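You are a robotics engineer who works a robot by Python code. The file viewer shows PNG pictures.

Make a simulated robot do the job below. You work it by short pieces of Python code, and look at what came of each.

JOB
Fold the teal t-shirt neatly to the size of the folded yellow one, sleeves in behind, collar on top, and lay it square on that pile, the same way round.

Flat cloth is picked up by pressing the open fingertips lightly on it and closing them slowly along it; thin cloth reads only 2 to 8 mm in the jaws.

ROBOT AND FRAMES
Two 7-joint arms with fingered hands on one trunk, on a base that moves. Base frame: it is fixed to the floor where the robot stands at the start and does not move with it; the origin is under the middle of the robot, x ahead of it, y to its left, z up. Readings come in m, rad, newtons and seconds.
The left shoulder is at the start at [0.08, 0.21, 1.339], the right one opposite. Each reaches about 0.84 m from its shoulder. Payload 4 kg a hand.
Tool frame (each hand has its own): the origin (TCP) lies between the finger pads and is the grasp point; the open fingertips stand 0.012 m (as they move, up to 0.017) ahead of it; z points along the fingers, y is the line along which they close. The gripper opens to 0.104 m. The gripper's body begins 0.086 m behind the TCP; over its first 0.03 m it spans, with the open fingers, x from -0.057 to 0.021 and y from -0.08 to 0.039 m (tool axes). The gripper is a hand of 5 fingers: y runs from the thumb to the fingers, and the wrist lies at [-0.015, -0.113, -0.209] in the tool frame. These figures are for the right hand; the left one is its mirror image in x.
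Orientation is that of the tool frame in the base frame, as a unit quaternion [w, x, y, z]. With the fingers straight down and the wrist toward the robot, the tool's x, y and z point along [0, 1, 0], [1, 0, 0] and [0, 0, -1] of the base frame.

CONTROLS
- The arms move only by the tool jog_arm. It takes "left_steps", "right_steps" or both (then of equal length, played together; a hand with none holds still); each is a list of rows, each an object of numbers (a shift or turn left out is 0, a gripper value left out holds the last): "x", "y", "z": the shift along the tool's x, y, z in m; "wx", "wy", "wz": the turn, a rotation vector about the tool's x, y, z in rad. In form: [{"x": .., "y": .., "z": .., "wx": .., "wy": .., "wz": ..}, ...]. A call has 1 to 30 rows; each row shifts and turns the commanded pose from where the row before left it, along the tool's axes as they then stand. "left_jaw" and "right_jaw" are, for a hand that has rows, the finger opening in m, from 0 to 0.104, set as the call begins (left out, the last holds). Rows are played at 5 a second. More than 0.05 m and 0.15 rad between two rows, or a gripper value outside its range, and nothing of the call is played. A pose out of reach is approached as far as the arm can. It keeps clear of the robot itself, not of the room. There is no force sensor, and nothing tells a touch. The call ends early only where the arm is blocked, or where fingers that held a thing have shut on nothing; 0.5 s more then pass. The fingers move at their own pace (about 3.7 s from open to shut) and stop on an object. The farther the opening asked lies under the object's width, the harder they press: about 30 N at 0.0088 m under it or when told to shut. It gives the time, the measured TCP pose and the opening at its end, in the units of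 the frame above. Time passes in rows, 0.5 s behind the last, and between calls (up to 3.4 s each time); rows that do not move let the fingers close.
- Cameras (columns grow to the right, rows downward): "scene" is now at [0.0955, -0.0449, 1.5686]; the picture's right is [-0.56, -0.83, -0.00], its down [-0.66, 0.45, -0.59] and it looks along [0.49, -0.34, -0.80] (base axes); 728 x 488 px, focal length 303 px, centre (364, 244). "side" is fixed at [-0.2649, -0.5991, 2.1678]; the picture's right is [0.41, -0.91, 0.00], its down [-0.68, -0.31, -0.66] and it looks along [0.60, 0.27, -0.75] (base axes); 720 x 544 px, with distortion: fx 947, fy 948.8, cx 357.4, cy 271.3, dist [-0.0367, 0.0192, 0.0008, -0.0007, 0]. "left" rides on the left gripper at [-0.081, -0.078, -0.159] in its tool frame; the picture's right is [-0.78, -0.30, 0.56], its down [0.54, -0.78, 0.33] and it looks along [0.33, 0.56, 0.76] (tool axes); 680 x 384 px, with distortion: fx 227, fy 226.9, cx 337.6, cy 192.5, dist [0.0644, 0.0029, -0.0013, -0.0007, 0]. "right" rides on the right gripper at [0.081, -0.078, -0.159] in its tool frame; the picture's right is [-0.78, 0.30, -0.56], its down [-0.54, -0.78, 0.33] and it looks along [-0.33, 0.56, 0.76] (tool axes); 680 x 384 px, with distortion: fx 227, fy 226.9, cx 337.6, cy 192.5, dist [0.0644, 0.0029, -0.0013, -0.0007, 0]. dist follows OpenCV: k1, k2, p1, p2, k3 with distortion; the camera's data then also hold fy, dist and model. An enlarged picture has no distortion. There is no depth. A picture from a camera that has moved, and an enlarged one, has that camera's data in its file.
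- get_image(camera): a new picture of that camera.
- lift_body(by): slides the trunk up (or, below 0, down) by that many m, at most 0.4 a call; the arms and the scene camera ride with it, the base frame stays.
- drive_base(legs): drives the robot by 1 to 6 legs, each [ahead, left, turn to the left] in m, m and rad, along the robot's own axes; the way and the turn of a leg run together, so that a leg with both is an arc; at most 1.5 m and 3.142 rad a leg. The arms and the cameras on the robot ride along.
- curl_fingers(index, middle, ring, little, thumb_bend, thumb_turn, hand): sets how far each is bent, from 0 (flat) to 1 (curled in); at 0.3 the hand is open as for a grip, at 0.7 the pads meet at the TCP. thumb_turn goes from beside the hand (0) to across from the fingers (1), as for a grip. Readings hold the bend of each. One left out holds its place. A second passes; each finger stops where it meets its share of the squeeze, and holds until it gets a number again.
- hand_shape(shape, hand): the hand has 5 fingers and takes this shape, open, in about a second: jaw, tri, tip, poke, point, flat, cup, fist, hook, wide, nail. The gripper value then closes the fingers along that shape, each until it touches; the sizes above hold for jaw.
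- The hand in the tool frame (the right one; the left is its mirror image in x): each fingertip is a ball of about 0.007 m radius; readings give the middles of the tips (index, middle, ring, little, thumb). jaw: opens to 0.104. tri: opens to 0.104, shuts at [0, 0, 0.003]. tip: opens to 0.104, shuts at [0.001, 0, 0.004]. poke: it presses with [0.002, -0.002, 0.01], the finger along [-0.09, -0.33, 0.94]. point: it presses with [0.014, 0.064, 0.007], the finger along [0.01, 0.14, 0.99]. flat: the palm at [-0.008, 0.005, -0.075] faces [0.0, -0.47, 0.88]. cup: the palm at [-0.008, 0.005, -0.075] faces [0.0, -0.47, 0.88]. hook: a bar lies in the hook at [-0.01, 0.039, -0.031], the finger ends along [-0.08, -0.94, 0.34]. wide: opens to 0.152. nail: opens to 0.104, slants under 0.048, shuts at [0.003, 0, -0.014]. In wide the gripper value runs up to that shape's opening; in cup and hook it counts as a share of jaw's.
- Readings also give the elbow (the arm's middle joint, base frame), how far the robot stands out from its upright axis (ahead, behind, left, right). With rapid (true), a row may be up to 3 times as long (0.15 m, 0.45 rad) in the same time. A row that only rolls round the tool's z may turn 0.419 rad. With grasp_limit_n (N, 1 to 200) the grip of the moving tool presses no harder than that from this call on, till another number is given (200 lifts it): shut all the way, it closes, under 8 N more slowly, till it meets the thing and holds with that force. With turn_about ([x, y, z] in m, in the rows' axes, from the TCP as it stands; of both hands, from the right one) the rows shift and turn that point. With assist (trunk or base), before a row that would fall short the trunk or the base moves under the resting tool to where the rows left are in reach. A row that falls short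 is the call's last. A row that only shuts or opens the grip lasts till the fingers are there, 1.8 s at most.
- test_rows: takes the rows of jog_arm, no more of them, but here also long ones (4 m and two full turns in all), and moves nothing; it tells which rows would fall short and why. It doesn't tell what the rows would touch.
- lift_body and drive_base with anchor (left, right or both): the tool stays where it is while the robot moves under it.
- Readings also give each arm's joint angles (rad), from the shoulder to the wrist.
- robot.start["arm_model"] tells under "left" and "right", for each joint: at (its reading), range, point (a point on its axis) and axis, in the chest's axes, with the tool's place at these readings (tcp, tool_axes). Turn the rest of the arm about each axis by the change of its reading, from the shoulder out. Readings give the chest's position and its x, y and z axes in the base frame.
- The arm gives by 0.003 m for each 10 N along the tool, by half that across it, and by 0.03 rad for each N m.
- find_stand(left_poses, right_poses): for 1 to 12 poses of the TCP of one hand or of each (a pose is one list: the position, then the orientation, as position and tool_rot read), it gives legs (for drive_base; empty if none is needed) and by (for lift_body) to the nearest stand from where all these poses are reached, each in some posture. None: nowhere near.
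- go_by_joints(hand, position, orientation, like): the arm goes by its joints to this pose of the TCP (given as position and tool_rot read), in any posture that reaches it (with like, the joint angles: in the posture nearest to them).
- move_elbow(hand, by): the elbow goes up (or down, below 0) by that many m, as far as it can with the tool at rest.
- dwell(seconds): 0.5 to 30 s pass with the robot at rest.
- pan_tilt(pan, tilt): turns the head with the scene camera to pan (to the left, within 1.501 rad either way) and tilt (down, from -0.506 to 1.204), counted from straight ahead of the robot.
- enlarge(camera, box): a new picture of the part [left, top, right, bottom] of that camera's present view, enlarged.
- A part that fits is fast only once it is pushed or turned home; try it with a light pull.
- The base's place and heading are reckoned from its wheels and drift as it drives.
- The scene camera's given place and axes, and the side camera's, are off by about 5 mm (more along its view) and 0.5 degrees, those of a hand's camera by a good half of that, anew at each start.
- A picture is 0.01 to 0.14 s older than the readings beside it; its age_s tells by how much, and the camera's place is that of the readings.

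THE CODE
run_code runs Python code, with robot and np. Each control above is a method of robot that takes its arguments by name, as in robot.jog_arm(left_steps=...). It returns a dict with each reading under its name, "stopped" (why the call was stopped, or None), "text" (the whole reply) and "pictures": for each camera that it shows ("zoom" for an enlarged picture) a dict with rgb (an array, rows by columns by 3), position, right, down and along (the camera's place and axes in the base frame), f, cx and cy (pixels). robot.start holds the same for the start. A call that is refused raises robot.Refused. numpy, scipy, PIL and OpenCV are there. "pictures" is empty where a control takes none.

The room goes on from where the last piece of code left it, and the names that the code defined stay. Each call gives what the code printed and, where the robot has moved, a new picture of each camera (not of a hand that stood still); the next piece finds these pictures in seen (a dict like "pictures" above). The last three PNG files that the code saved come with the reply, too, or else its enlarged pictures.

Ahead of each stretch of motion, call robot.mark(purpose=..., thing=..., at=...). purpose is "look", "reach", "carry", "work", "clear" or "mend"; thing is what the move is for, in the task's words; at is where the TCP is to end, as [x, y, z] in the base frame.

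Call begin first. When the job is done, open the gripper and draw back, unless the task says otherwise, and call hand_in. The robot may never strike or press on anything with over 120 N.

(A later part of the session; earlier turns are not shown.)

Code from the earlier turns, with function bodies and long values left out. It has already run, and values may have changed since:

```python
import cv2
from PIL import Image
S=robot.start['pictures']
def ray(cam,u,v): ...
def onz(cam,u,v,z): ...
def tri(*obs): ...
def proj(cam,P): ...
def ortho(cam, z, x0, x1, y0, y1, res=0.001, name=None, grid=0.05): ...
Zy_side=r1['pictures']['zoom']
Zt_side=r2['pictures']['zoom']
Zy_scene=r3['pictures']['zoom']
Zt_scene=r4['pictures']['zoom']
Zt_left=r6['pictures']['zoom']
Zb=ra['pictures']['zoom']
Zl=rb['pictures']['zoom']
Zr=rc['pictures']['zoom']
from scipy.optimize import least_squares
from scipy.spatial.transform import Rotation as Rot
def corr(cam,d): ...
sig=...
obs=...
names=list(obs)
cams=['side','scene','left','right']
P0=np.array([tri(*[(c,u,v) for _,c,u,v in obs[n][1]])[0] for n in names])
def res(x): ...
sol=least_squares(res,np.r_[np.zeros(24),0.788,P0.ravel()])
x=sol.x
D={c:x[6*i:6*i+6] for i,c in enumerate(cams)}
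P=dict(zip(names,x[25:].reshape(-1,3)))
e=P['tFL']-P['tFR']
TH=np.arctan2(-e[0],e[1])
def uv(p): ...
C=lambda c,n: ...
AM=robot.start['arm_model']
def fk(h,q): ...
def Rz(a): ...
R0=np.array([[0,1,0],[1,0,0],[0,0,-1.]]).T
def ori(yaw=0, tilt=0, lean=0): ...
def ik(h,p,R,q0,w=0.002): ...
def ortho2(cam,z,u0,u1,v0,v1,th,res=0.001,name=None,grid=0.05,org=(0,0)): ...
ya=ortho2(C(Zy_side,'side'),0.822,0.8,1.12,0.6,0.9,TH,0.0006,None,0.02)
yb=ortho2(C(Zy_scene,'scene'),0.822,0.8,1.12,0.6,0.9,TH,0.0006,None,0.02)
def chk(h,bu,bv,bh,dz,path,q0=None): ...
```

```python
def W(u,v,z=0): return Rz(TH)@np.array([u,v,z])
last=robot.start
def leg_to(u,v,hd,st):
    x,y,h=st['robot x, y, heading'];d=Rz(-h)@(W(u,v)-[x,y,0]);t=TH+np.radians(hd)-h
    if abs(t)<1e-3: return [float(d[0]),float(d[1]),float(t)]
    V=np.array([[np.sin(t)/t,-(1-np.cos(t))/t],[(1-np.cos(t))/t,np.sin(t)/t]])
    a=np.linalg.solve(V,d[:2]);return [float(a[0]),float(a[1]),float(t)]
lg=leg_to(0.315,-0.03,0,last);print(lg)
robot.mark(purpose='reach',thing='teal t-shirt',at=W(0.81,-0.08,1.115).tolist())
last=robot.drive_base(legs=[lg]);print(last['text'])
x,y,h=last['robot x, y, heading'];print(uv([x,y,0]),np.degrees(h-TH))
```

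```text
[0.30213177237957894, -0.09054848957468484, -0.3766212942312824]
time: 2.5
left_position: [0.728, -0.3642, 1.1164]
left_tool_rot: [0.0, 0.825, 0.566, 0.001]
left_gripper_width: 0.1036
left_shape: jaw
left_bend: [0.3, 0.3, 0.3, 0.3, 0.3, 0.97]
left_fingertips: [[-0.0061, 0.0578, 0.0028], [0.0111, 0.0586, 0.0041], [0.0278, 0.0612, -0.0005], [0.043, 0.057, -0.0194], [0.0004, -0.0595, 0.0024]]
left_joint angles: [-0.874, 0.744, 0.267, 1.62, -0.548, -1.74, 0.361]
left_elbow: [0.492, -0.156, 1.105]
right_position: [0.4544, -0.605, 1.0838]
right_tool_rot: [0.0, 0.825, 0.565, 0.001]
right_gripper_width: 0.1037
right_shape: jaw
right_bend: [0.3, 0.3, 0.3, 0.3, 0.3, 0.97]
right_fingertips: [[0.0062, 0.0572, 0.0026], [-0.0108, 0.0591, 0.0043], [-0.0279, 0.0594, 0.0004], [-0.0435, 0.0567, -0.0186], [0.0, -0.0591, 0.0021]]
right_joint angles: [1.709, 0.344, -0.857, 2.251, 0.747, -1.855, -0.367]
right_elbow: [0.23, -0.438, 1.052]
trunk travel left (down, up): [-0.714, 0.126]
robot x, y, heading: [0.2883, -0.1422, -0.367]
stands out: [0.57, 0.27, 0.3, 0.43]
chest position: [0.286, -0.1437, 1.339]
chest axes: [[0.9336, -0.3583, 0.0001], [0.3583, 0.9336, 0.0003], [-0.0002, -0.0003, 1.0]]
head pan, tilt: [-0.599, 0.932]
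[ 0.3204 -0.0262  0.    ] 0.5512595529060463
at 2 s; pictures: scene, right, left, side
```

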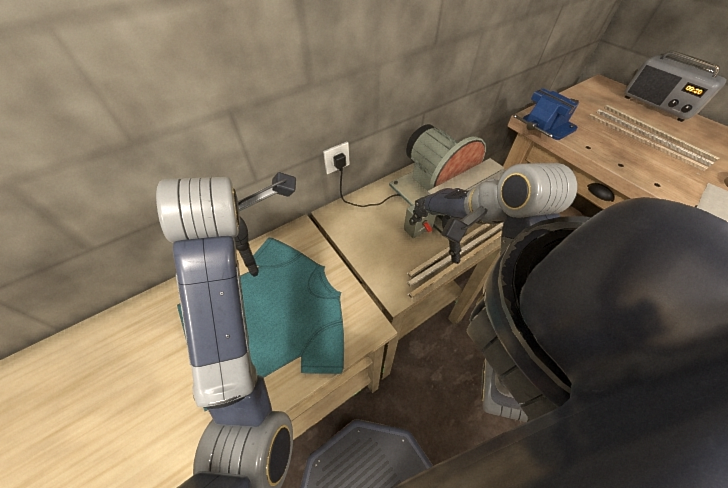

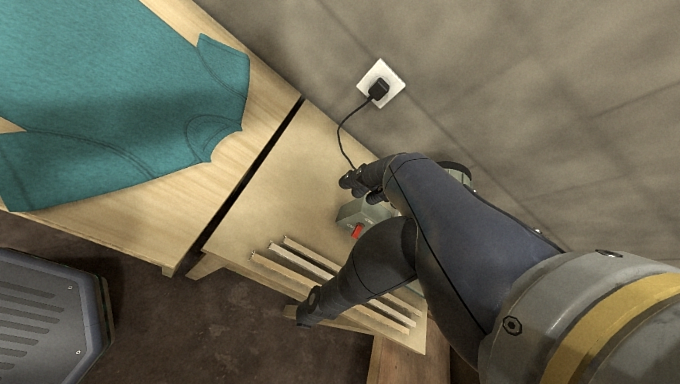

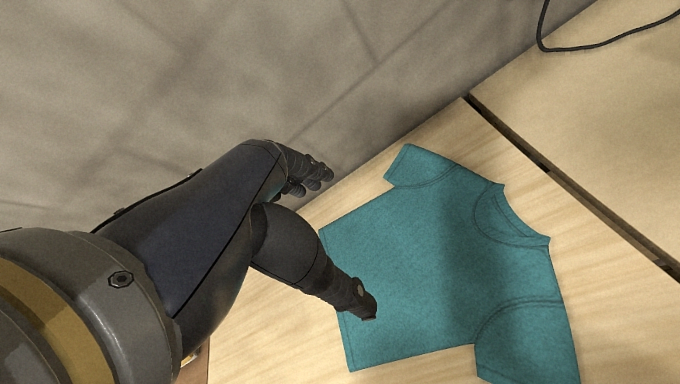

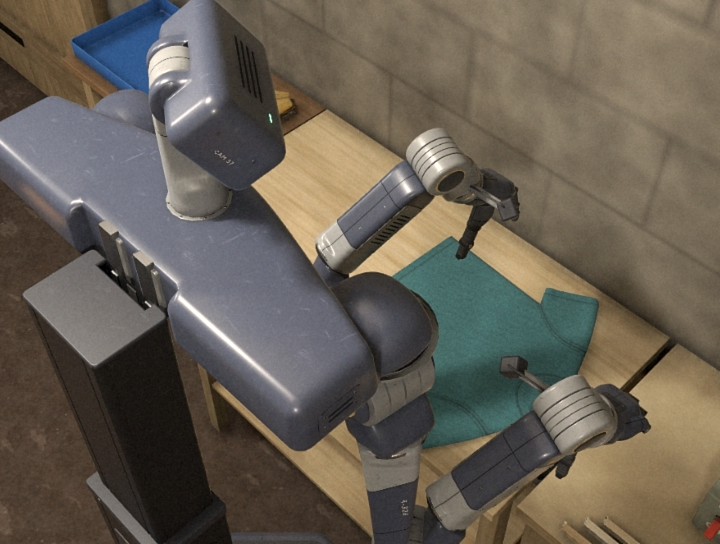

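```python
from scipy.interpolate import PchipInterpolator, CubicSpline
from scipy.spatial.transform import Slerp
RT=Rz(TH)
def meas(h,st=None):
    st=st or last;q=st[h+'_tool_rot']
    return RT.T@np.array(st[h+'_position']),RT.T@Rot.from_quat([q[1],q[2],q[3],q[0]]).as_matrix()
def rows_from(p,R,poses):
    rows=[]
    for p2,R2 in poses:
        d=R.T@(p2-p);w=Rot.from_matrix(R.T@R2).as_rotvec()
        rows.append(dict(zip(('x','y','z','wx','wy','wz'),map(float,np.r_[d,w]))));p,R=np.array(p2),R2
    return rows
def ease(n,a=0.25):
    t=(np.arange(n)+0.5)/n;v=np.minimum(1,np.minimum(t,1-t)/a+0.15) if a>0 else np.ones(n)
    return np.cumsum(v)/v.sum()
def path(start,wps,n,ts=None,a=0.25):
    Ps=np.array([start[0]]+[np.array(w[0],float) for w in wps]);Rs=[start[1]]+[w[1] for w in wps]
    if ts is None:
        d=np.linalg.norm(np.diff(Ps,axis=0),axis=1)+1e-4;ts=np.cumsum(d)/d.sum()
    ts=np.r_[0,ts];ts[-1]=1
    f=PchipInterpolator(ts,Ps);sl=Slerp(ts,Rot.from_matrix(Rs))
    return [(f(s),sl(min(s,1)).as_matrix()) for s in ease(n,a)]
cmd={h:meas(h) for h in('left','right')}
def show(st=None):
    st=st or last
    print('t',st['time'],'stopped',st['stopped'])
    for h in('left','right'):
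        p,R=meas(h,st)
        print(h,p,'err mm',((p-cmd[h][0])*1000).round(1),'rot',Rot.from_matrix(R@cmd[h][1].T).as_rotvec().round(3),'w',st[h+'_gripper_width'],'elb',(RT.T@st[h+'_elbow']).round(2),'q',st[h+'_joint angles'])
def play(L=None,R=None,test=False,**kw):
    global last
    a={}
    if L is not None:a['left_steps']=rows_from(*cmd['left'],L)
    if R is not None:a['right_steps']=rows_from(*cmd['right'],R)
    if test:
        r=robot.test_rows(**a);print(r['text']);return r
    last=robot.jog_arm(**a,**kw)
    if L is not None:cmd['left']=L[-1]
    if R is not None:cmd['right']=R[-1]
    if last['stopped']:print(last['text'])
    show();return last
def mark(purpose,thing,p): robot.mark(purpose=purpose,thing=thing,at=(RT@np.array(p,float)).round(3).tolist())
pic0=dict(seen)
mark('look','teal t-shirt',cmd['left'][0])
last=robot.pan_tilt(pan=0.0,tilt=1.0)
gl=np.array([0.940,0.134,0.87]);gr=np.array([0.921,-0.208,0.87])
L=path(cmd['left'],[((0.91,0.10,0.97),ori(-2)),(gl,ori(-3))],14,ts=[0.65,1])
R=path(cmd['right'],[((0.85,-0.245,0.98),ori(-2)),(gr,ori(-3))],14,ts=[0.65,1])
play(L,R,test=True)
mark('reach','teal t-shirt',gl)
play(L,R,left_jaw=0.046,right_jaw=0.046)
print(last['left_fingertips'],last['right_fingertips'])
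```

```text
every row is in reach
left fingertips at the last pose, as now bent (base frame): [[0.974, -0.251, 0.866], [0.982, -0.236, 0.865], [0.99, -0.221, 0.869], [0.994, -0.206, 0.888], [0.87, -0.197, 0.867]]
right fingertips at the last pose, as now bent (base frame): [[0.836, -0.551, 0.866], [0.83, -0.567, 0.865], [0.823, -0.582, 0.869], [0.815, -0.595, 0.888], [0.727, -0.508, 0.867]]
t 7.7 stopped None
left [0.9413 0.1342 0.8694] err mm [ 1.3  0.2 -0.6] rot [0.002 0.003 0.001] w 0.0456 elb [0.53 0.13 1.07] q [-0.333, 0.545, 0.461, 1.031, -0.143, -0.89, -0.152]
right [ 0.9228 -0.2082  0.8682] err mm [ 1.8 -0.2 -1.8] rot [-0.002  0.004 -0.003] w 0.0456 elb [ 0.53 -0.33  1.08] q [0.536, 0.583, -1.007, 1.15, 0.175, -0.918, 0.527]
[[-0.0062, 0.0304, 0.004], [0.011, 0.03, 0.0039], [0.0273, 0.031, 0.0004], [0.0423, 0.0334, -0.0118], [0.0, -0.0312, 0.0029]] [[0.0069, 0.0303, 0.004], [-0.0107, 0.0302, 0.0044], [-0.0268, 0.0305, 0.0005], [-0.0422, 0.0332, -0.0118], [0.0002, -0.0308, 0.0025]]
at 8 s; pictures: scene, right, left, side
```

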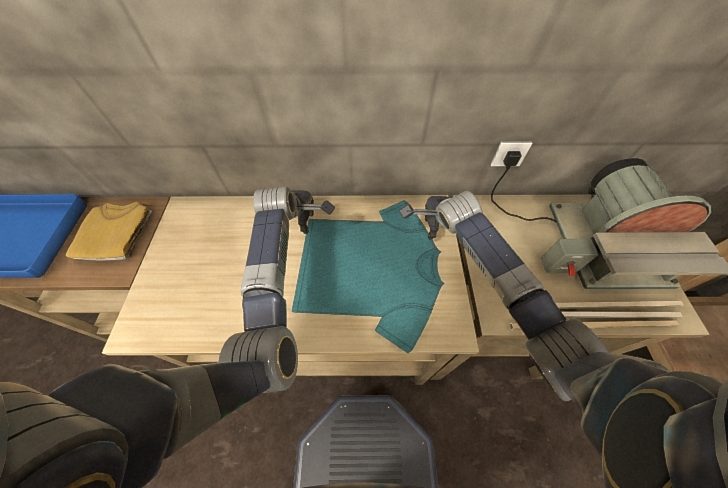

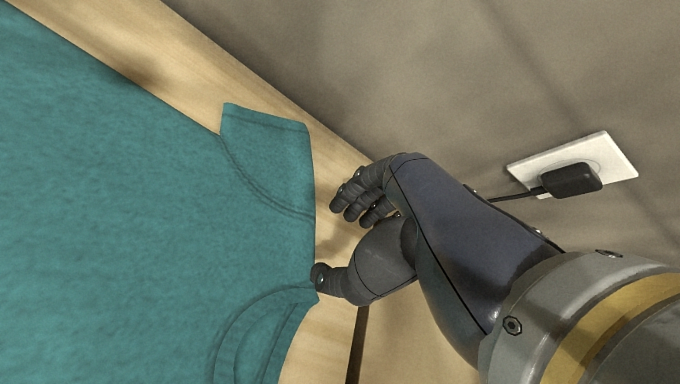

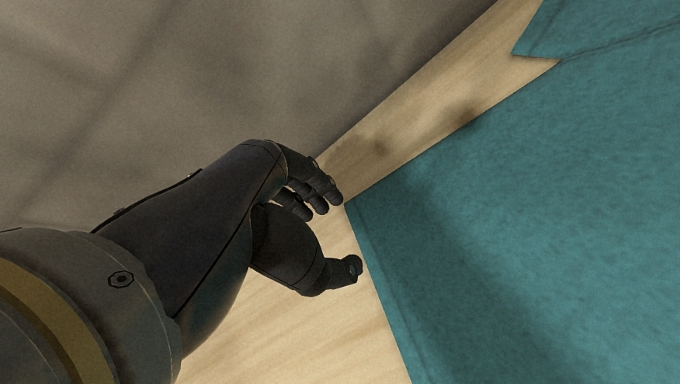

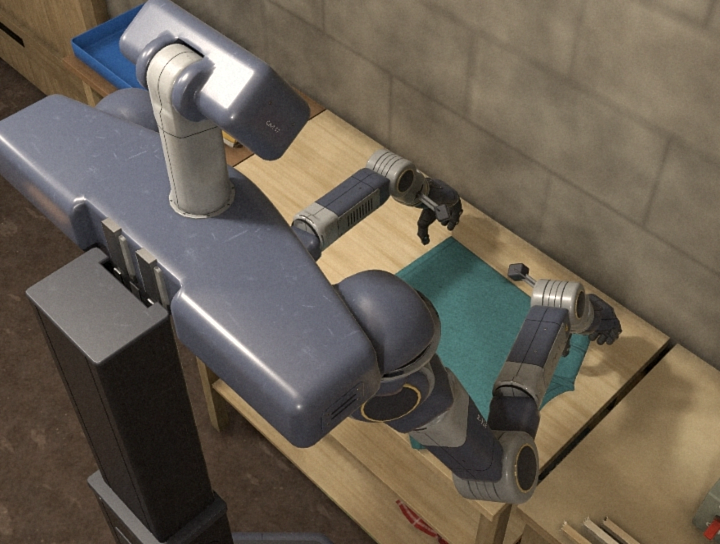

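```python
pic1=dict(seen)
A_s=robot.enlarge(camera='scene',box=[240,175,510,365])['pictures']['zoom']
A_l=robot.enlarge(camera='left',box=[250,20,600,300])['pictures']['zoom']
A_r=robot.enlarge(camera='right',box=[190,80,440,330])['pictures']['zoom']
```

```text
at 8 s; pictures: 017_zoom.png, 018_zoom.png, 019_zoom.png
```

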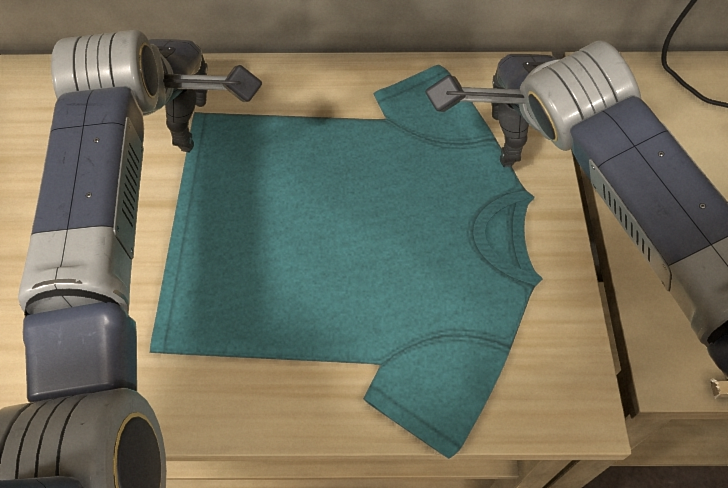

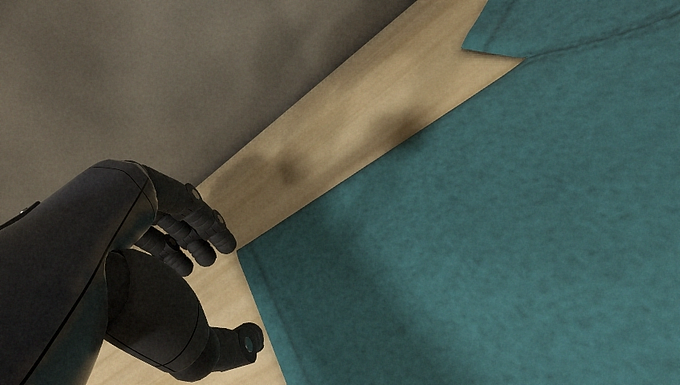

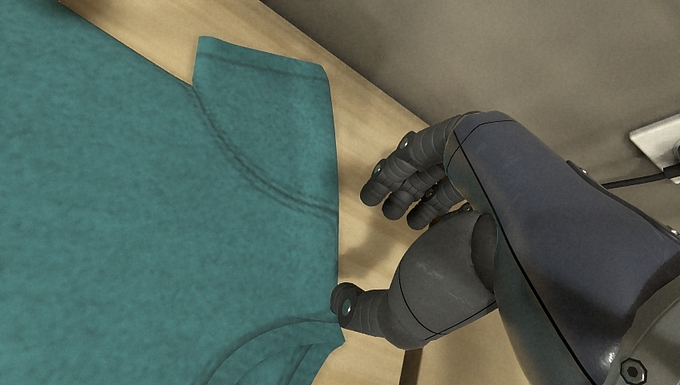

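```python
def tips(h,st=None):
    st=st or last;p,R=meas(h,st);return (RT@(p+np.array(st[h+'_fingertips'])@R.T).T).T
B_l=robot.enlarge(camera='left',box=[270,165,420,295])['pictures']['zoom']
B_r=robot.enlarge(camera='right',box=[280,175,430,315])['pictures']['zoom']
B_s=robot.enlarge(camera='scene',box=[285,190,465,260])['pictures']['zoom']
def draw(cam,P,name,rad=0.007):
    im=cv2.resize(np.ascontiguousarray(cam['rgb']),None,fx=1.5,fy=1.5,interpolation=cv2.INTER_CUBIC)
    im=(255*(im/255.)**0.7).astype(np.uint8)
    for p in P:
        q=proj(cam,p)[0];r=rad*cam['f']/np.dot(p-cam['position'],cam['along'])
        cv2.circle(im,(int(q[0]*1.5*16),int(q[1]*1.5*16)),int(r*1.5*16),(255,0,0),1,cv2.LINE_AA,4)
    Image.fromarray(im).save(name)
draw(B_l,tips('left'),'l.png');draw(B_r,tips('right'),'r.png');draw(B_s,np.r_[tips('left')[4:],tips('right')[4:]],'s.png')
print(proj(B_l,tips('left')),proj(B_r,tips('right')),proj(B_s,np.r_[tips('left')[4:],tips('right')[4:]]))
```

```text
[[320.8477 115.7278]
 [278.9413 144.7015]
 [233.3535 164.7394]
 [172.0197 172.4447]
 [370.2764 316.8749]] [[291.3705  76.4211]
 [330.6541 103.8046]
 [372.8989 123.6129]
 [431.3223 130.4789]
 [248.3469 261.9208]] [[ 90.8102 268.0236]
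 [587.8505 294.2547]]
at 8 s; pictures: l.png, r.png, s.png
```

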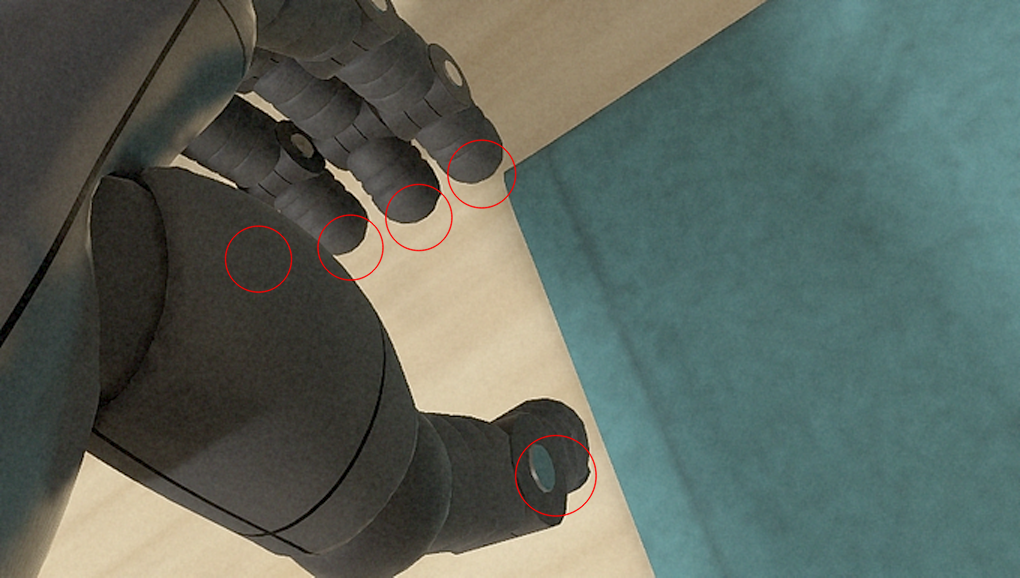

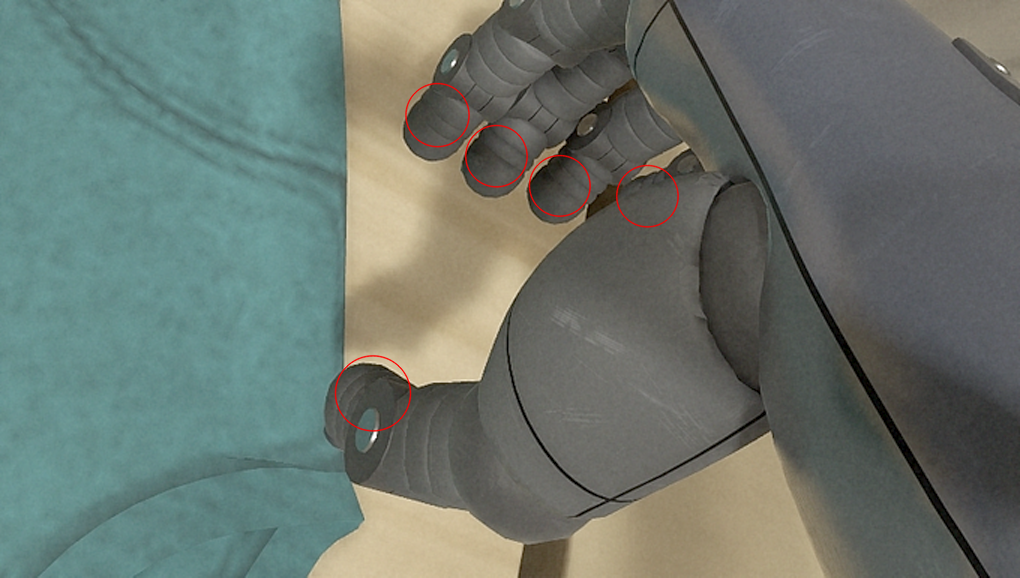

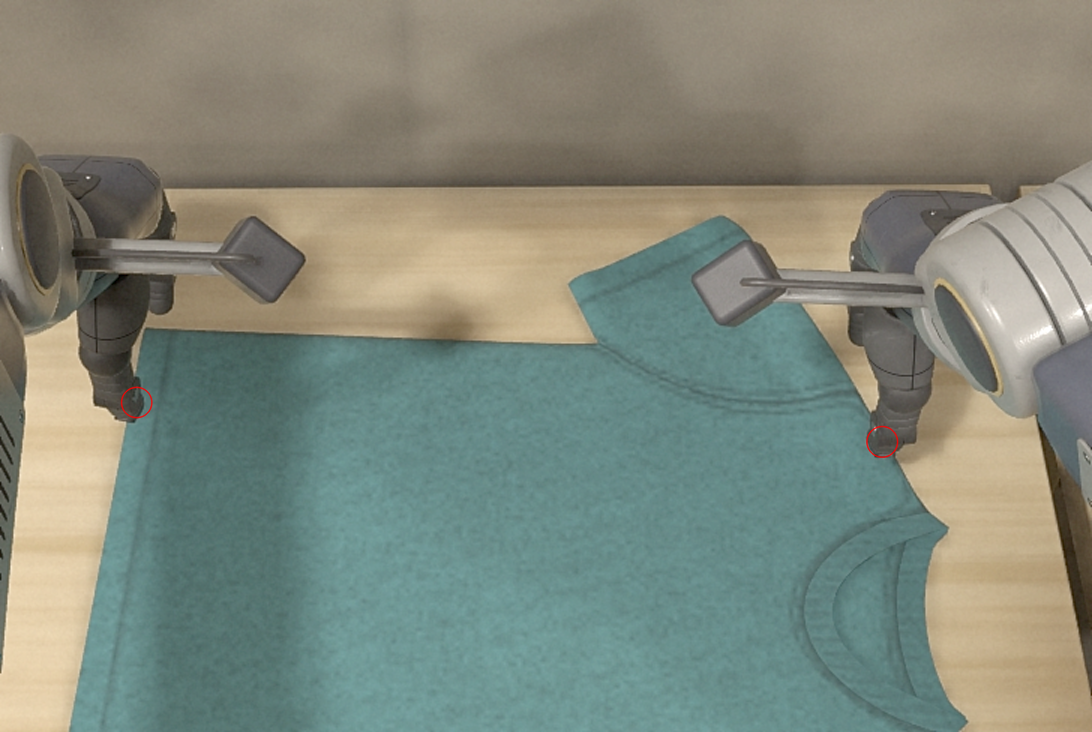

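```python
obs2={k:(v[0],[(cn,c,u,w,0) for cn,c,u,w in v[1]]) for k,v in obs.items()}
def add(n,cn,c,u,v): obs2[n][1].append((cn,c,u,v,1))
for n,u,v in[('hemN',150,352),('hemF',195,113),('pitF',386,119),('slFi',373,94),('colF',535,199),('colN',543,280),('pitN',380,364),('slNi',363,399),('slNo',451,458),('slFo',441,65),('tNR',631,455)]: add(n,'scene',A_s,u,v)
for n,u,v in[('hemF',236,251),('slFi',461,48),('pitF',525,59)]: add(n,'left',A_l,u,v)
for n,u,v in[('pitF',192,85),('slFi',199,36),('colF',345,341),('slFo',324,66)]: add(n,'right',A_r,u,v)
for n,u,v in[('hemN',350,372),('pitN',474,344),('colN',550,237),('colF',504,184),('slFi',383,177),('pitF',396,187),('hemF',319,229)]: add(n,'left',pic0['left'],u,v)
for n,u,v in[('colN',211,162),('colF',242,130),('slFi',199,33),('pitF',196,47),('pitN',27,130)]: add(n,'right',pic0['right'],u,v)
tl,tr=tips('left'),tips('right')
known=[('left',B_l,474/1.5,152/1.5,tl[0]),('left',B_l,406/1.5,191/1.5,tl[1]),('left',B_l,338/1.5,225/1.5,tl[2]),
('right',B_r,434/1.5,129/1.5,tr[0]),('right',B_r,493/1.5,165/1.5,tr[1]),('right',B_r,558/1.5,191/1.5,tr[2]),
('scene',B_s,132/1.5,404/1.5,tl[4]),('scene',B_s,886/1.5,440/1.5,tr[4])]
def res2(x,verb=False):
    D={c:x[6*i:6*i+6] for i,c in enumerate(cams)};z=x[24];od=x[25:28];P=x[28:].reshape(-1,3);r=[]
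    for c in cams: r+=list(D[c]/sig[c])
    r+=list(od/[.01,.01,.02])
    for n,p in zip(names,P):
        for cn,c,u,v,k in obs2[n][1]:
            pp=p if k else Rz(od[2])@p+[od[0],od[1],0]
            dist=np.linalg.norm(pp-c['position']);s=np.hypot(1.0,0.0008*c['f']/dist)
            e=(proj(corr(c,D[cn]),pp)[0]-[u,v])/s;r+=list(e)
            if verb and abs(e).max()>1.8:print(n,cn,k,e)
        if obs2[n][0]==1: r.append((p[2]-z-0.003)/0.001)
        if obs2[n][0]==2: r.append((p[2]-z)/0.001)
    for cn,c,u,v,p in known:
        dist=np.linalg.norm(p-c['position']);r+=list((proj(corr(c,D[cn]),p)[0]-[u,v])/(0.0013*c['f']/dist))
    return np.array(r)
sol=least_squares(res2,np.r_[x0 if False else sol.x[:25],0,0,0,sol.x[25:]])
X=sol.x;res2(X,True);print('cost',sol.cost,'z',X[24],np.sqrt(np.linalg.inv(sol.jac.T@sol.jac)[24,24]),'odo',X[25:28])
D={c:X[6*i:6*i+6] for i,c in enumerate(cams)};print(D)
P=dict(zip(names,X[28:].reshape(-1,3)))
for n in names: print(n,uv(P[n]))
```

```text
tNR right 0 [ 3.6666 -0.2071]
cost 31.837708192072526 z 0.8003937064202774 0.0017997281478787453 odo [-0.002   0.0025 -0.0019]
{'side': array([-0.0034, -0.0006,  0.0045, -0.0012, -0.0027,  0.0034]), 'scene': array([ 0.0026, -0.0037,  0.0125, -0.0034, -0.002 ,  0.0067]), 'left': array([ 0.0012,  0.0051,  0.0024, -0.0022,  0.0032, -0.0037]), 'right': array([ 0.0001, -0.0019, -0.0013,  0.0019,  0.0037, -0.0018])}
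hemN [0.7025 0.1612 0.8035]
hemF [1.0017 0.1474 0.8032]
pitF [ 0.9926 -0.0833  0.8027]
colN [ 0.7826 -0.2419  0.8029]
colF [ 0.8822 -0.2466  0.8034]
slFi [ 1.0289 -0.0694  0.8047]
slFo [ 1.0763 -0.1549  0.8034]
slNi [ 0.6565 -0.0525  0.8036]
slNo [ 0.6007 -0.1322  0.8032]
pitN [ 0.6896 -0.0687  0.8033]
yCL [1.0418 0.7739 0.8294]
yCR [1.0464 0.6833 0.8312]
yTR [1.0292 0.6424 0.8251]
wTR [1.0302 0.6444 0.8058]
tFL [1.0924 0.6095 0.8003]
tFR [ 1.0985 -0.2972  0.8007]
tNR [ 0.6049 -0.3005  0.8001]
at 8 s; pictures: none, as the robot has not moved
```

```python
ZT=0.8005
for h in cmd: cmd[h]=meas(h)
gl=np.array([0.937,0.130,0.8115]);gr=np.array([0.921,-0.203,0.8115])
O1=ori(-2.8,1.2)
L=path(cmd['left'],[(gl+[0,0,0.02],O1),(gl,O1)],7,ts=[0.7,1],a=0.45)
R=path(cmd['right'],[(gr+[0,0,0.02],O1),(gr,O1)],7,ts=[0.7,1],a=0.45)
mark('reach','teal t-shirt',gl)
play(L,R)
for h in cmd: print((RT.T@tips(h).T).T, last[h+'_bend'])
robot.enlarge(camera='left',box=[250,140,450,320]);robot.enlarge(camera='right',box=[250,150,450,330])
```

```text
t 9.6 stopped None
left [0.9368 0.1299 0.8136] err mm [-0.2 -0.1  2.1] rot [-0.001  0.    -0.002] w 0.0458 elb [0.52 0.13 1.07] q [-0.316, 0.52, 0.456, 0.862, -0.129, -0.677, -0.148]
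right [ 0.921  -0.2031  0.8133] err mm [ 0.  -0.1  1.8] rot [0.001 0.001 0.001] w 0.0455 elb [ 0.53 -0.32  1.08] q [0.473, 0.548, -0.997, 0.974, 0.11, -0.723, 0.579]
[[0.9669 0.1222 0.8102]
 [0.9674 0.1394 0.8103]
 [0.9691 0.1556 0.8138]
 [0.972  0.1705 0.826 ]
 [0.9057 0.1315 0.8101]] [0.52, 0.52, 0.52, 0.52, 0.52, 1.0]
[[ 0.9517 -0.1977  0.8099]
 [ 0.9508 -0.2152  0.8095]
 [ 0.9502 -0.2313  0.8134]
 [ 0.9519 -0.2468  0.8257]
 [ 0.8916 -0.202   0.8099]] [0.53, 0.53, 0.52, 0.52, 0.52, 1.0]
at 10 s; pictures: scene, right, left, side, 024_zoom.png, 025_zoom.png
```

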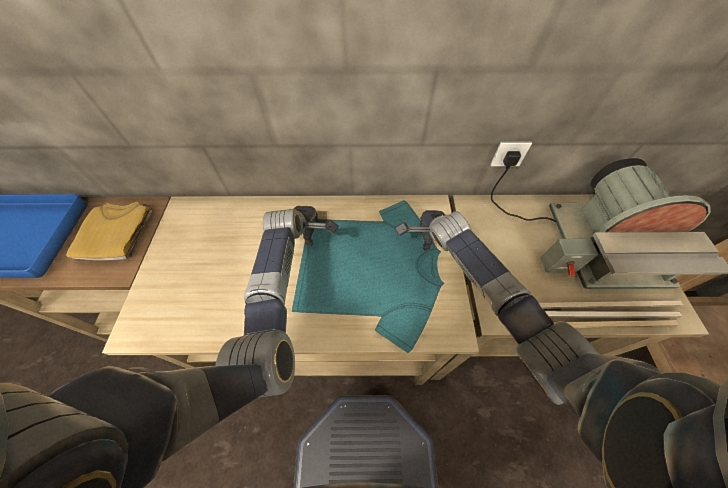

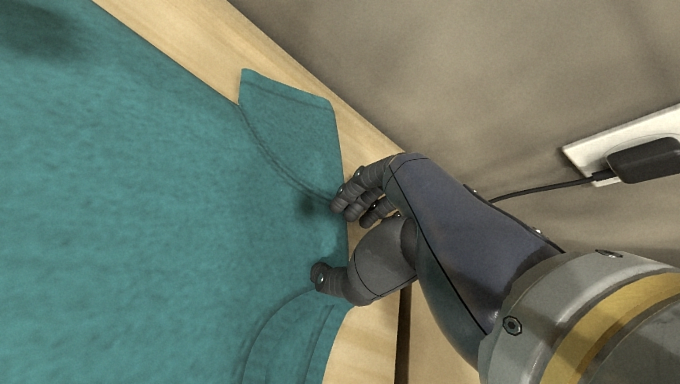

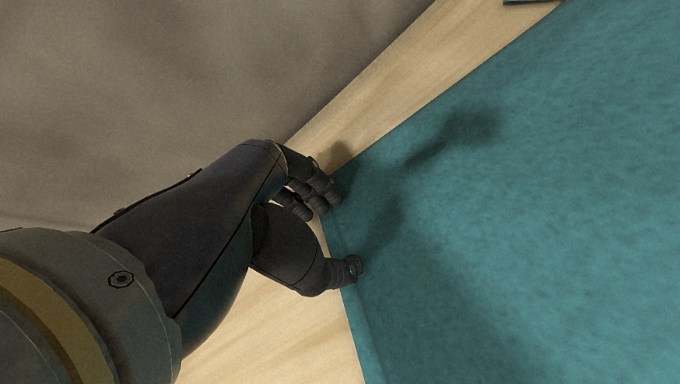

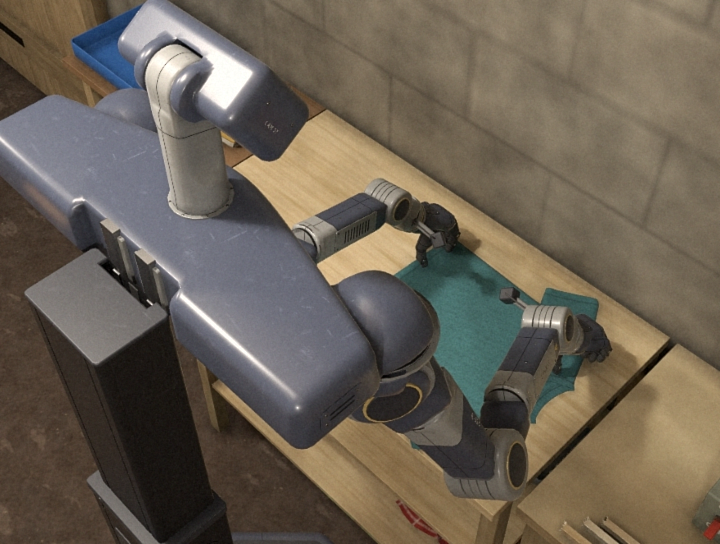

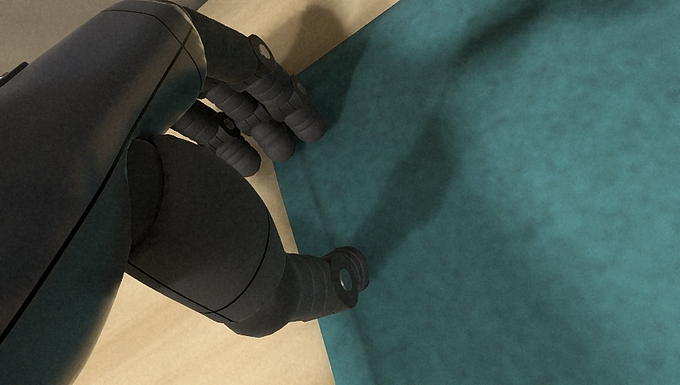

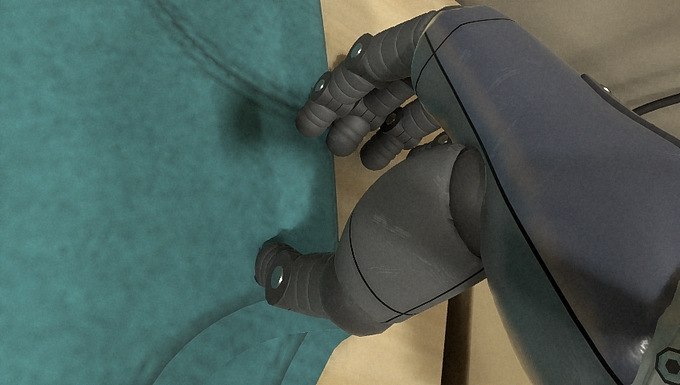

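```python
mark('work','teal t-shirt',gl)
dz=np.array([0,0,-0.002])
play([(gl+dz,O1)]*10,[(gr+dz,O1)]*10,left_jaw=0.0,right_jaw=0.0)
for h in cmd: print((RT.T@tips(h).T).T, last[h+'_bend'])
robot.enlarge(camera='left',box=[250,140,450,320]);robot.enlarge(camera='right',box=[250,150,450,330]);robot.enlarge(camera='scene',box=[260,185,480,365])
```

```text
t 12.1 stopped None
left [0.9375 0.1299 0.8136] err mm [ 0.5 -0.1  4.1] rot [-0.002 -0.001 -0.002] w 0.0 elb [0.52 0.13 1.07] q [-0.312, 0.525, 0.456, 0.853, -0.131, -0.674, -0.148]
right [ 0.9221 -0.2022  0.8135] err mm [1.1 0.8 4. ] rot [ 0.004 -0.003  0.002] w 0.0 elb [ 0.53 -0.32  1.08] q [0.468, 0.552, -0.995, 0.967, 0.113, -0.716, 0.581]
[[0.9399 0.1246 0.8102]
 [0.9398 0.1401 0.8108]
 [0.9381 0.1572 0.8131]
 [0.941  0.1725 0.8249]
 [0.9257 0.1303 0.8099]] [0.7, 0.71, 0.72, 0.72, 0.68, 1.0]
[[ 0.9245 -0.1967  0.8097]
 [ 0.9247 -0.2129  0.8096]
 [ 0.9209 -0.2288  0.8134]
 [ 0.9221 -0.2441  0.825 ]
 [ 0.9082 -0.2031  0.8101]] [0.7, 0.71, 0.71, 0.72, 0.67, 1.0]
at 13 s; pictures: scene, right, left, side, 028_zoom.png, 029_zoom.png, 030_zoom.png
```

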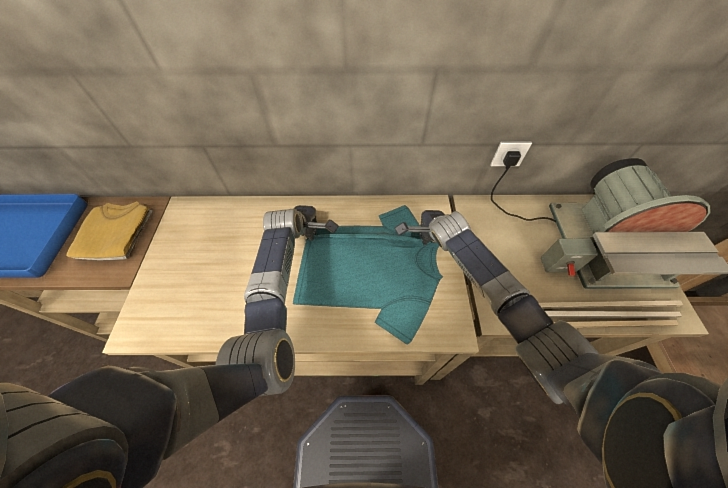

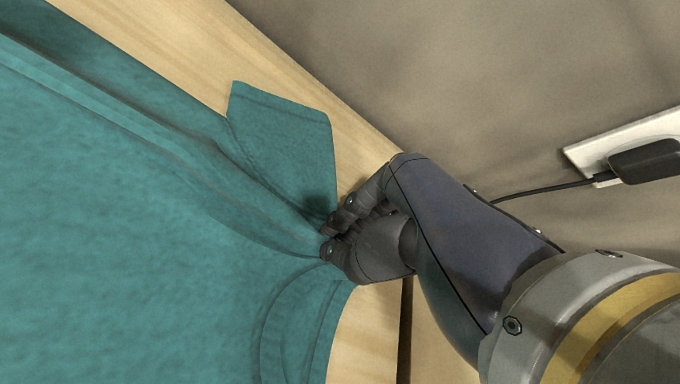

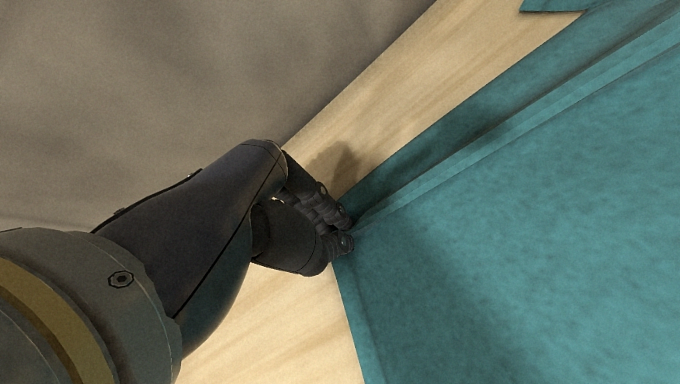

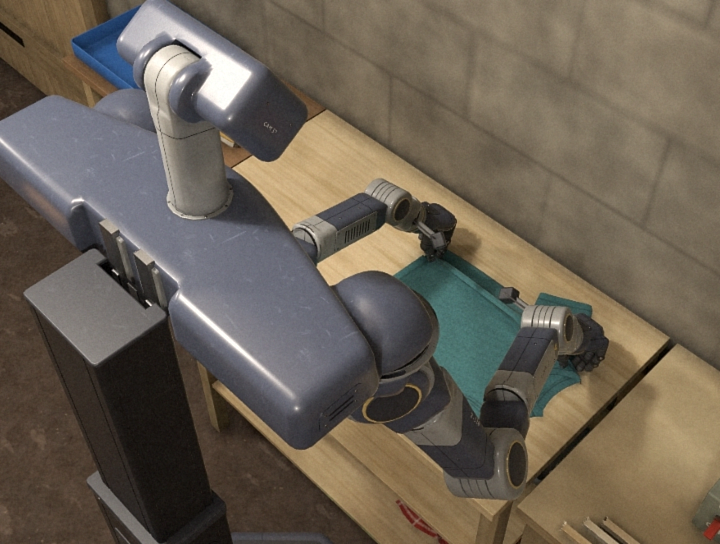

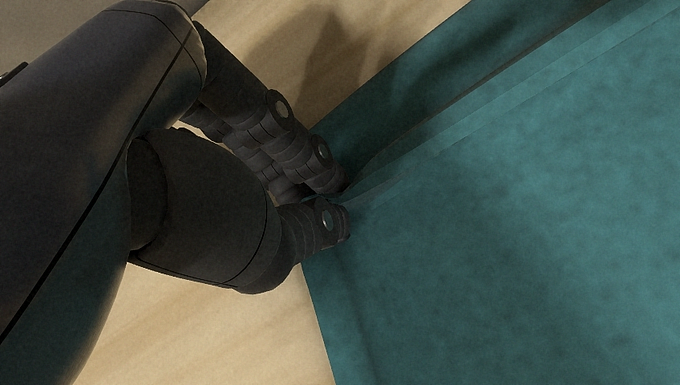

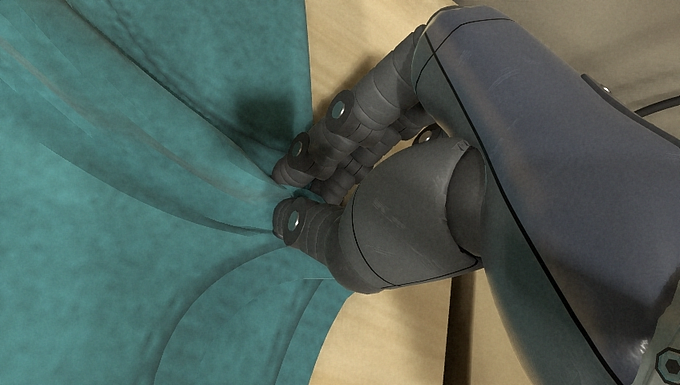

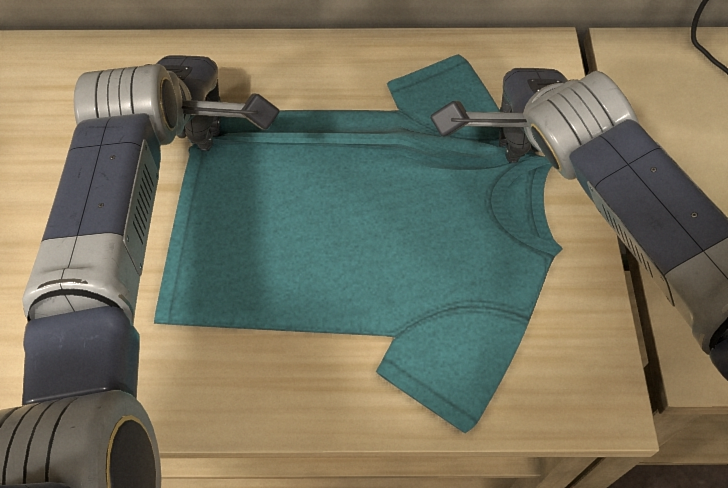

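```python
mark('work','teal t-shirt',gl+[0,0,0.11])
d=np.array([0.003,0,0.11])
O2=ori(-2.8,4)
L=path(cmd['left'],[(gl+d,O2)],9,a=0.4);R=path(cmd['right'],[(gr+d,O2)],9,a=0.4)
play(L,R)
robot.enlarge(camera='scene',box=[260,170,480,350]);robot.enlarge(camera='side',box=[380,190,640,440])
```

```text
t 15.6 stopped None
left [0.9392 0.13   0.9212] err mm [-0.8  0.  -0.3] rot [ 0.003  0.004 -0.001] w 0.0 elb [0.52 0.13 1.07] q [-0.387, 0.51, 0.473, 1.234, -0.134, -0.983, -0.143]
right [ 0.9231 -0.2027  0.9225] err mm [-0.9  0.3  1. ] rot [ 0.007  0.003 -0.001] w 0.0 elb [ 0.52 -0.34  1.08] q [0.59, 0.578, -1.016, 1.337, 0.15, -1.018, 0.534]
at 16 s; pictures: scene, right, left, side, 033_zoom.png, 034_zoom.png
```

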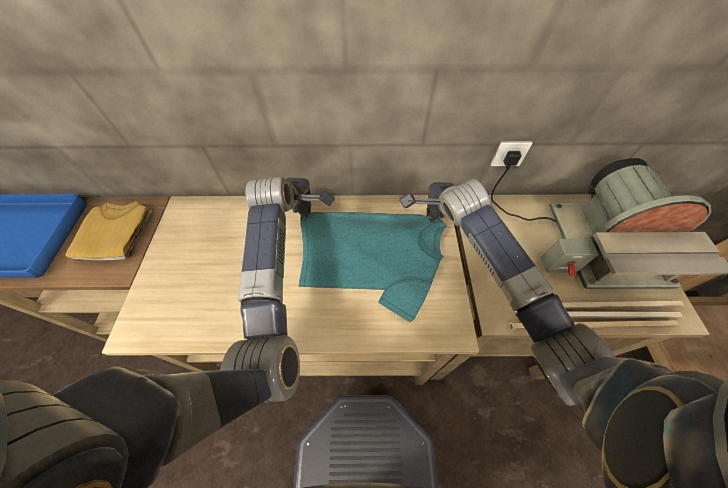

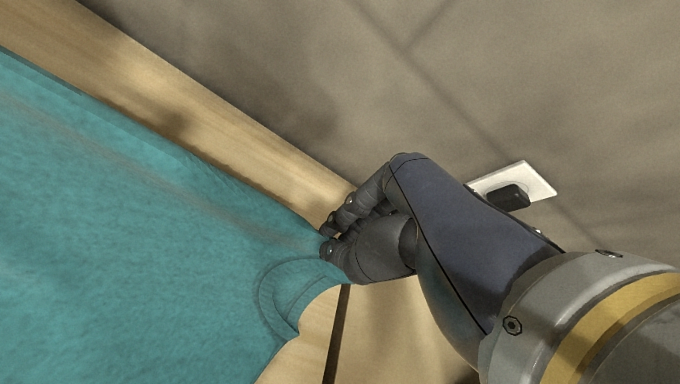

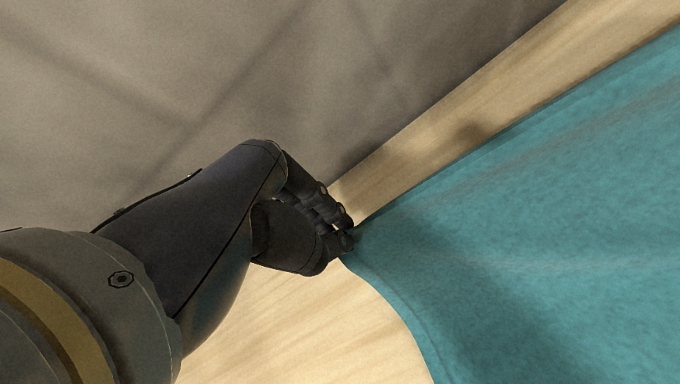

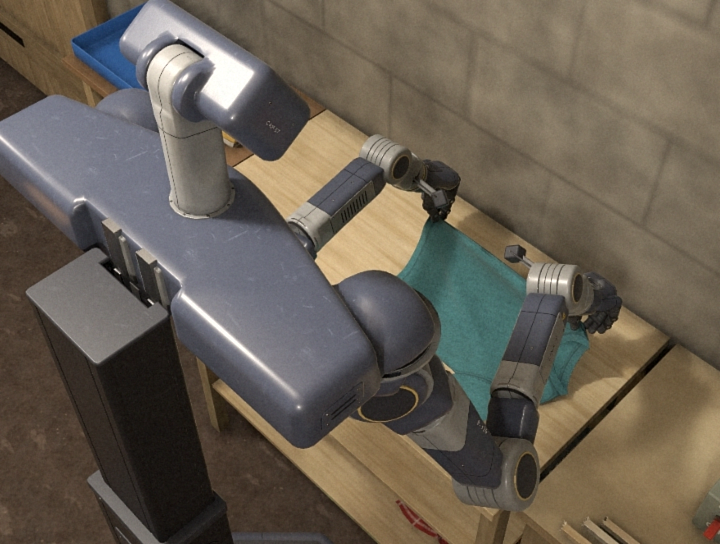

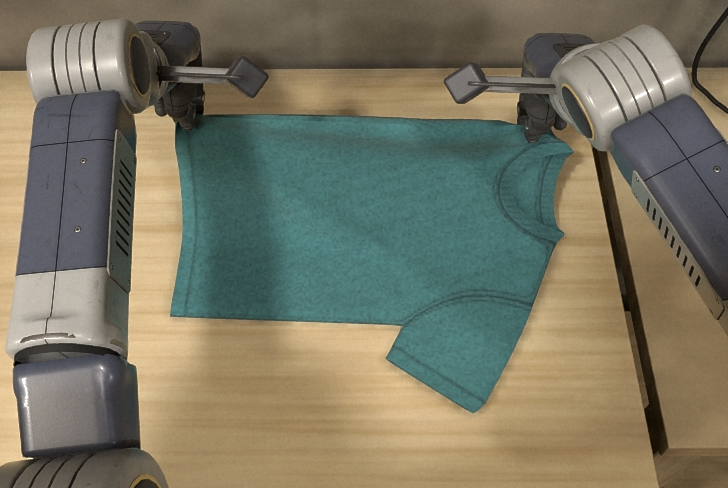

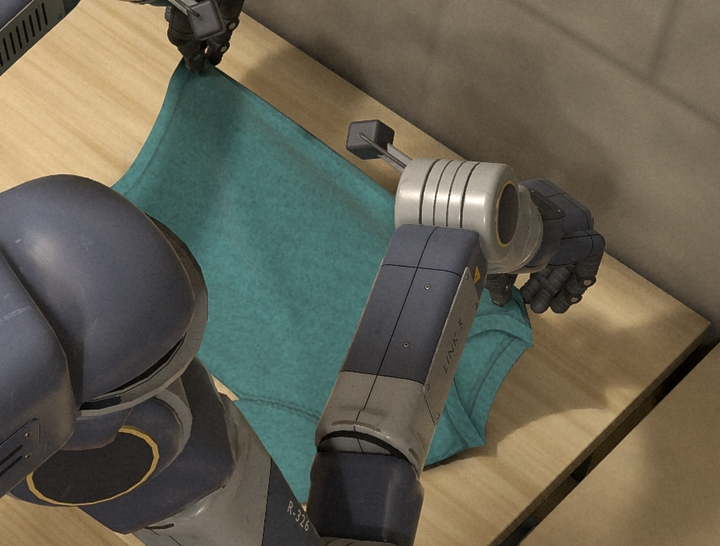

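```python
robot.enlarge(camera='left',box=[270,190,500,384]);robot.enlarge(camera='right',box=[190,190,420,384]);robot.enlarge(camera='side',box=[520,300,620,420])
```

```text
at 16 s; pictures: 036_zoom.png, 037_zoom.png, 038_zoom.png
```

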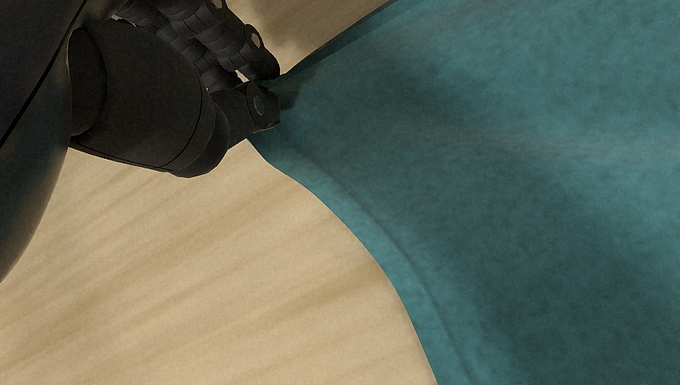

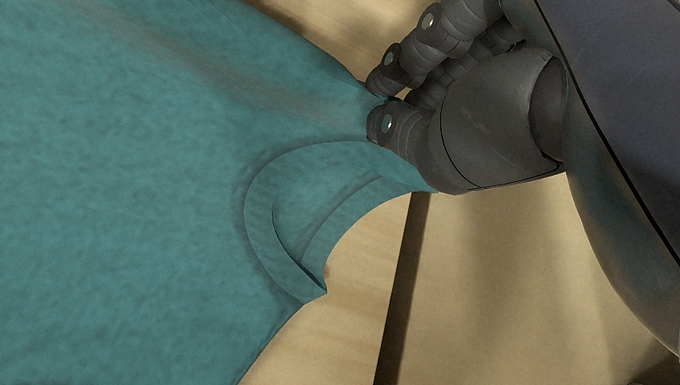

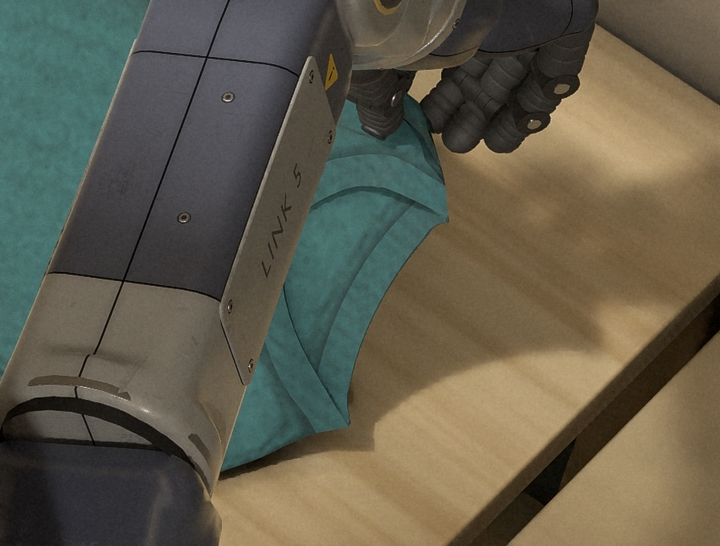

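```python
def segd(a,b,c,d):
    s=np.linspace(0,1,9)[:,None];A=a+(b-a)*s;B=c+(d-c)*s
    return np.linalg.norm(A[:,None]-B[None],axis=2).min()
def handcaps(h,p,R,w=0.04):
    m=1 if h=='right' else -1
    T=lambda x,y,z:p+R@np.array([m*x,y,z])
    return [(T(-.015,-.113,-.209),T(-.015,-.071,-.153),.05),(T(-.015,-.06,-.135),T(-.017,0.0,-.07),.042),
            (T(.081,-.078,-.159),T(.081,-.078,-.159),.026),(T(.081,-.078,-.159),T(0,-.09,-.18),.012),
            (T(.006,w/2+.008,0),T(-.042,w/2+.01,-.012),.009),(T(.008,.03+w/4,-.045),T(-.045,.03+w/4,-.05),.012),(T(0,-w/2-.008,0),T(0,-.04,-.06),.014)]
def clear(ca,cb): return min(segd(a,b,c,d)-r-s for a,b,r in ca for c,d,s in cb)
def evalpair(bu,bv,bh,dz,seq,q0=None):
    Rb=Rz(np.radians(bh));o=np.array([bu,bv,1.339+dz]);q={h:np.array(last[h+'_joint angles']) for h in cmd} if q0 is None else dict(q0)
    E=0;M=9;Cl=9;ext=0
    for pl,Rl,pr,Rr in seq:
        cp={}
        for h,p,R in(('left',pl,Rl),('right',pr,Rr)):
            q[h],e,m=ik(h,Rb.T@(np.array(p)-o),Rb.T@R,q[h]);E=max(E,e);M=min(M,m)
            pts=(Rb@fk(h,q[h])[2].T).T+o;ext=max(ext,np.linalg.norm(pts[5]-pts[1]))
            cp[h]=handcaps(h,np.array(p),R)+[(pts[1],pts[3],.055),(pts[3],pts[5],.045)]
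        Cl=min(Cl,clear(cp['left'],cp['right']))
    return round(float(E),3),round(float(M),2),round(float(ext),2),round(float(Cl),3)
for yl,yr in((60,120),(45,105),(30,90)):
  for bh in(25,40,55):
    for bv in(-0.15,-0.05,0.05):
        seq=[((0.687,v,z),ori(yl,t),(0.803,v,z),ori(yr,t)) for v,z,t in((0.375,.815,0),(0.22,.97,10),(0.045,.82,15),(0.045,.82,0))]
        print(yl,yr,bh,bv,evalpair(0.30,bv,bh,-0.08,seq))
```

```text
60 120 25 -0.15 (0.133, 0.03, 0.6, 0.002)
60 120 25 -0.05 (0.07, 0.03, 0.6, -0.004)
60 120 25 0.05 (0.014, 0.03, 0.6, -0.074)
60 120 40 -0.15 (0.087, 0.03, 0.6, 0.002)
60 120 40 -0.05 (0.025, 0.03, 0.6, -0.037)
60 120 40 0.05 (0.0, 0.1, 0.57, -0.08)
60 120 55 -0.15 (0.043, 0.03, 0.6, -0.008)
60 120 55 -0.05 (0.0, 0.12, 0.58, -0.066)
60 120 55 0.05 (0.0, 0.03, 0.59, -0.098)
45 105 25 -0.15 (0.114, 0.03, 0.6, 0.006)
45 105 25 -0.05 (0.049, 0.03, 0.6, -0.002)
45 105 25 0.05 (0.0, 0.24, 0.59, -0.033)
45 105 40 -0.15 (0.068, 0.03, 0.6, 0.006)
45 105 40 -0.05 (0.004, 0.03, 0.6, -0.024)
45 105 40 0.05 (0.0, 0.22, 0.54, -0.058)
45 105 55 -0.15 (0.023, 0.03, 0.6, -0.004)
45 105 55 -0.05 (0.0, 0.26, 0.55, -0.038)
45 105 55 0.05 (0.0, 0.1, 0.56, -0.092)
30 90 25 -0.15 (0.099, 0.03, 0.6, 0.017)
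30 90 25 -0.05 (0.031, 0.03, 0.6, 0.004)
30 90 25 0.05 (0.0, 0.41, 0.57, -0.024)
30 90 40 -0.15 (0.051, 0.03, 0.6, 0.017)
30 90 40 -0.05 (0.0, 0.35, 0.58, -0.011)
30 90 40 0.05 (0.0, 0.35, 0.51, -0.043)
30 90 55 -0.15 (0.005, 0.03, 0.6, 0.004)
30 90 55 -0.05 (0.0, 0.4, 0.53, -0.034)
30 90 55 0.05 (0.0, 0.03, 0.53, -0.088)
at 16 s; pictures: none, as the robot has not moved
```

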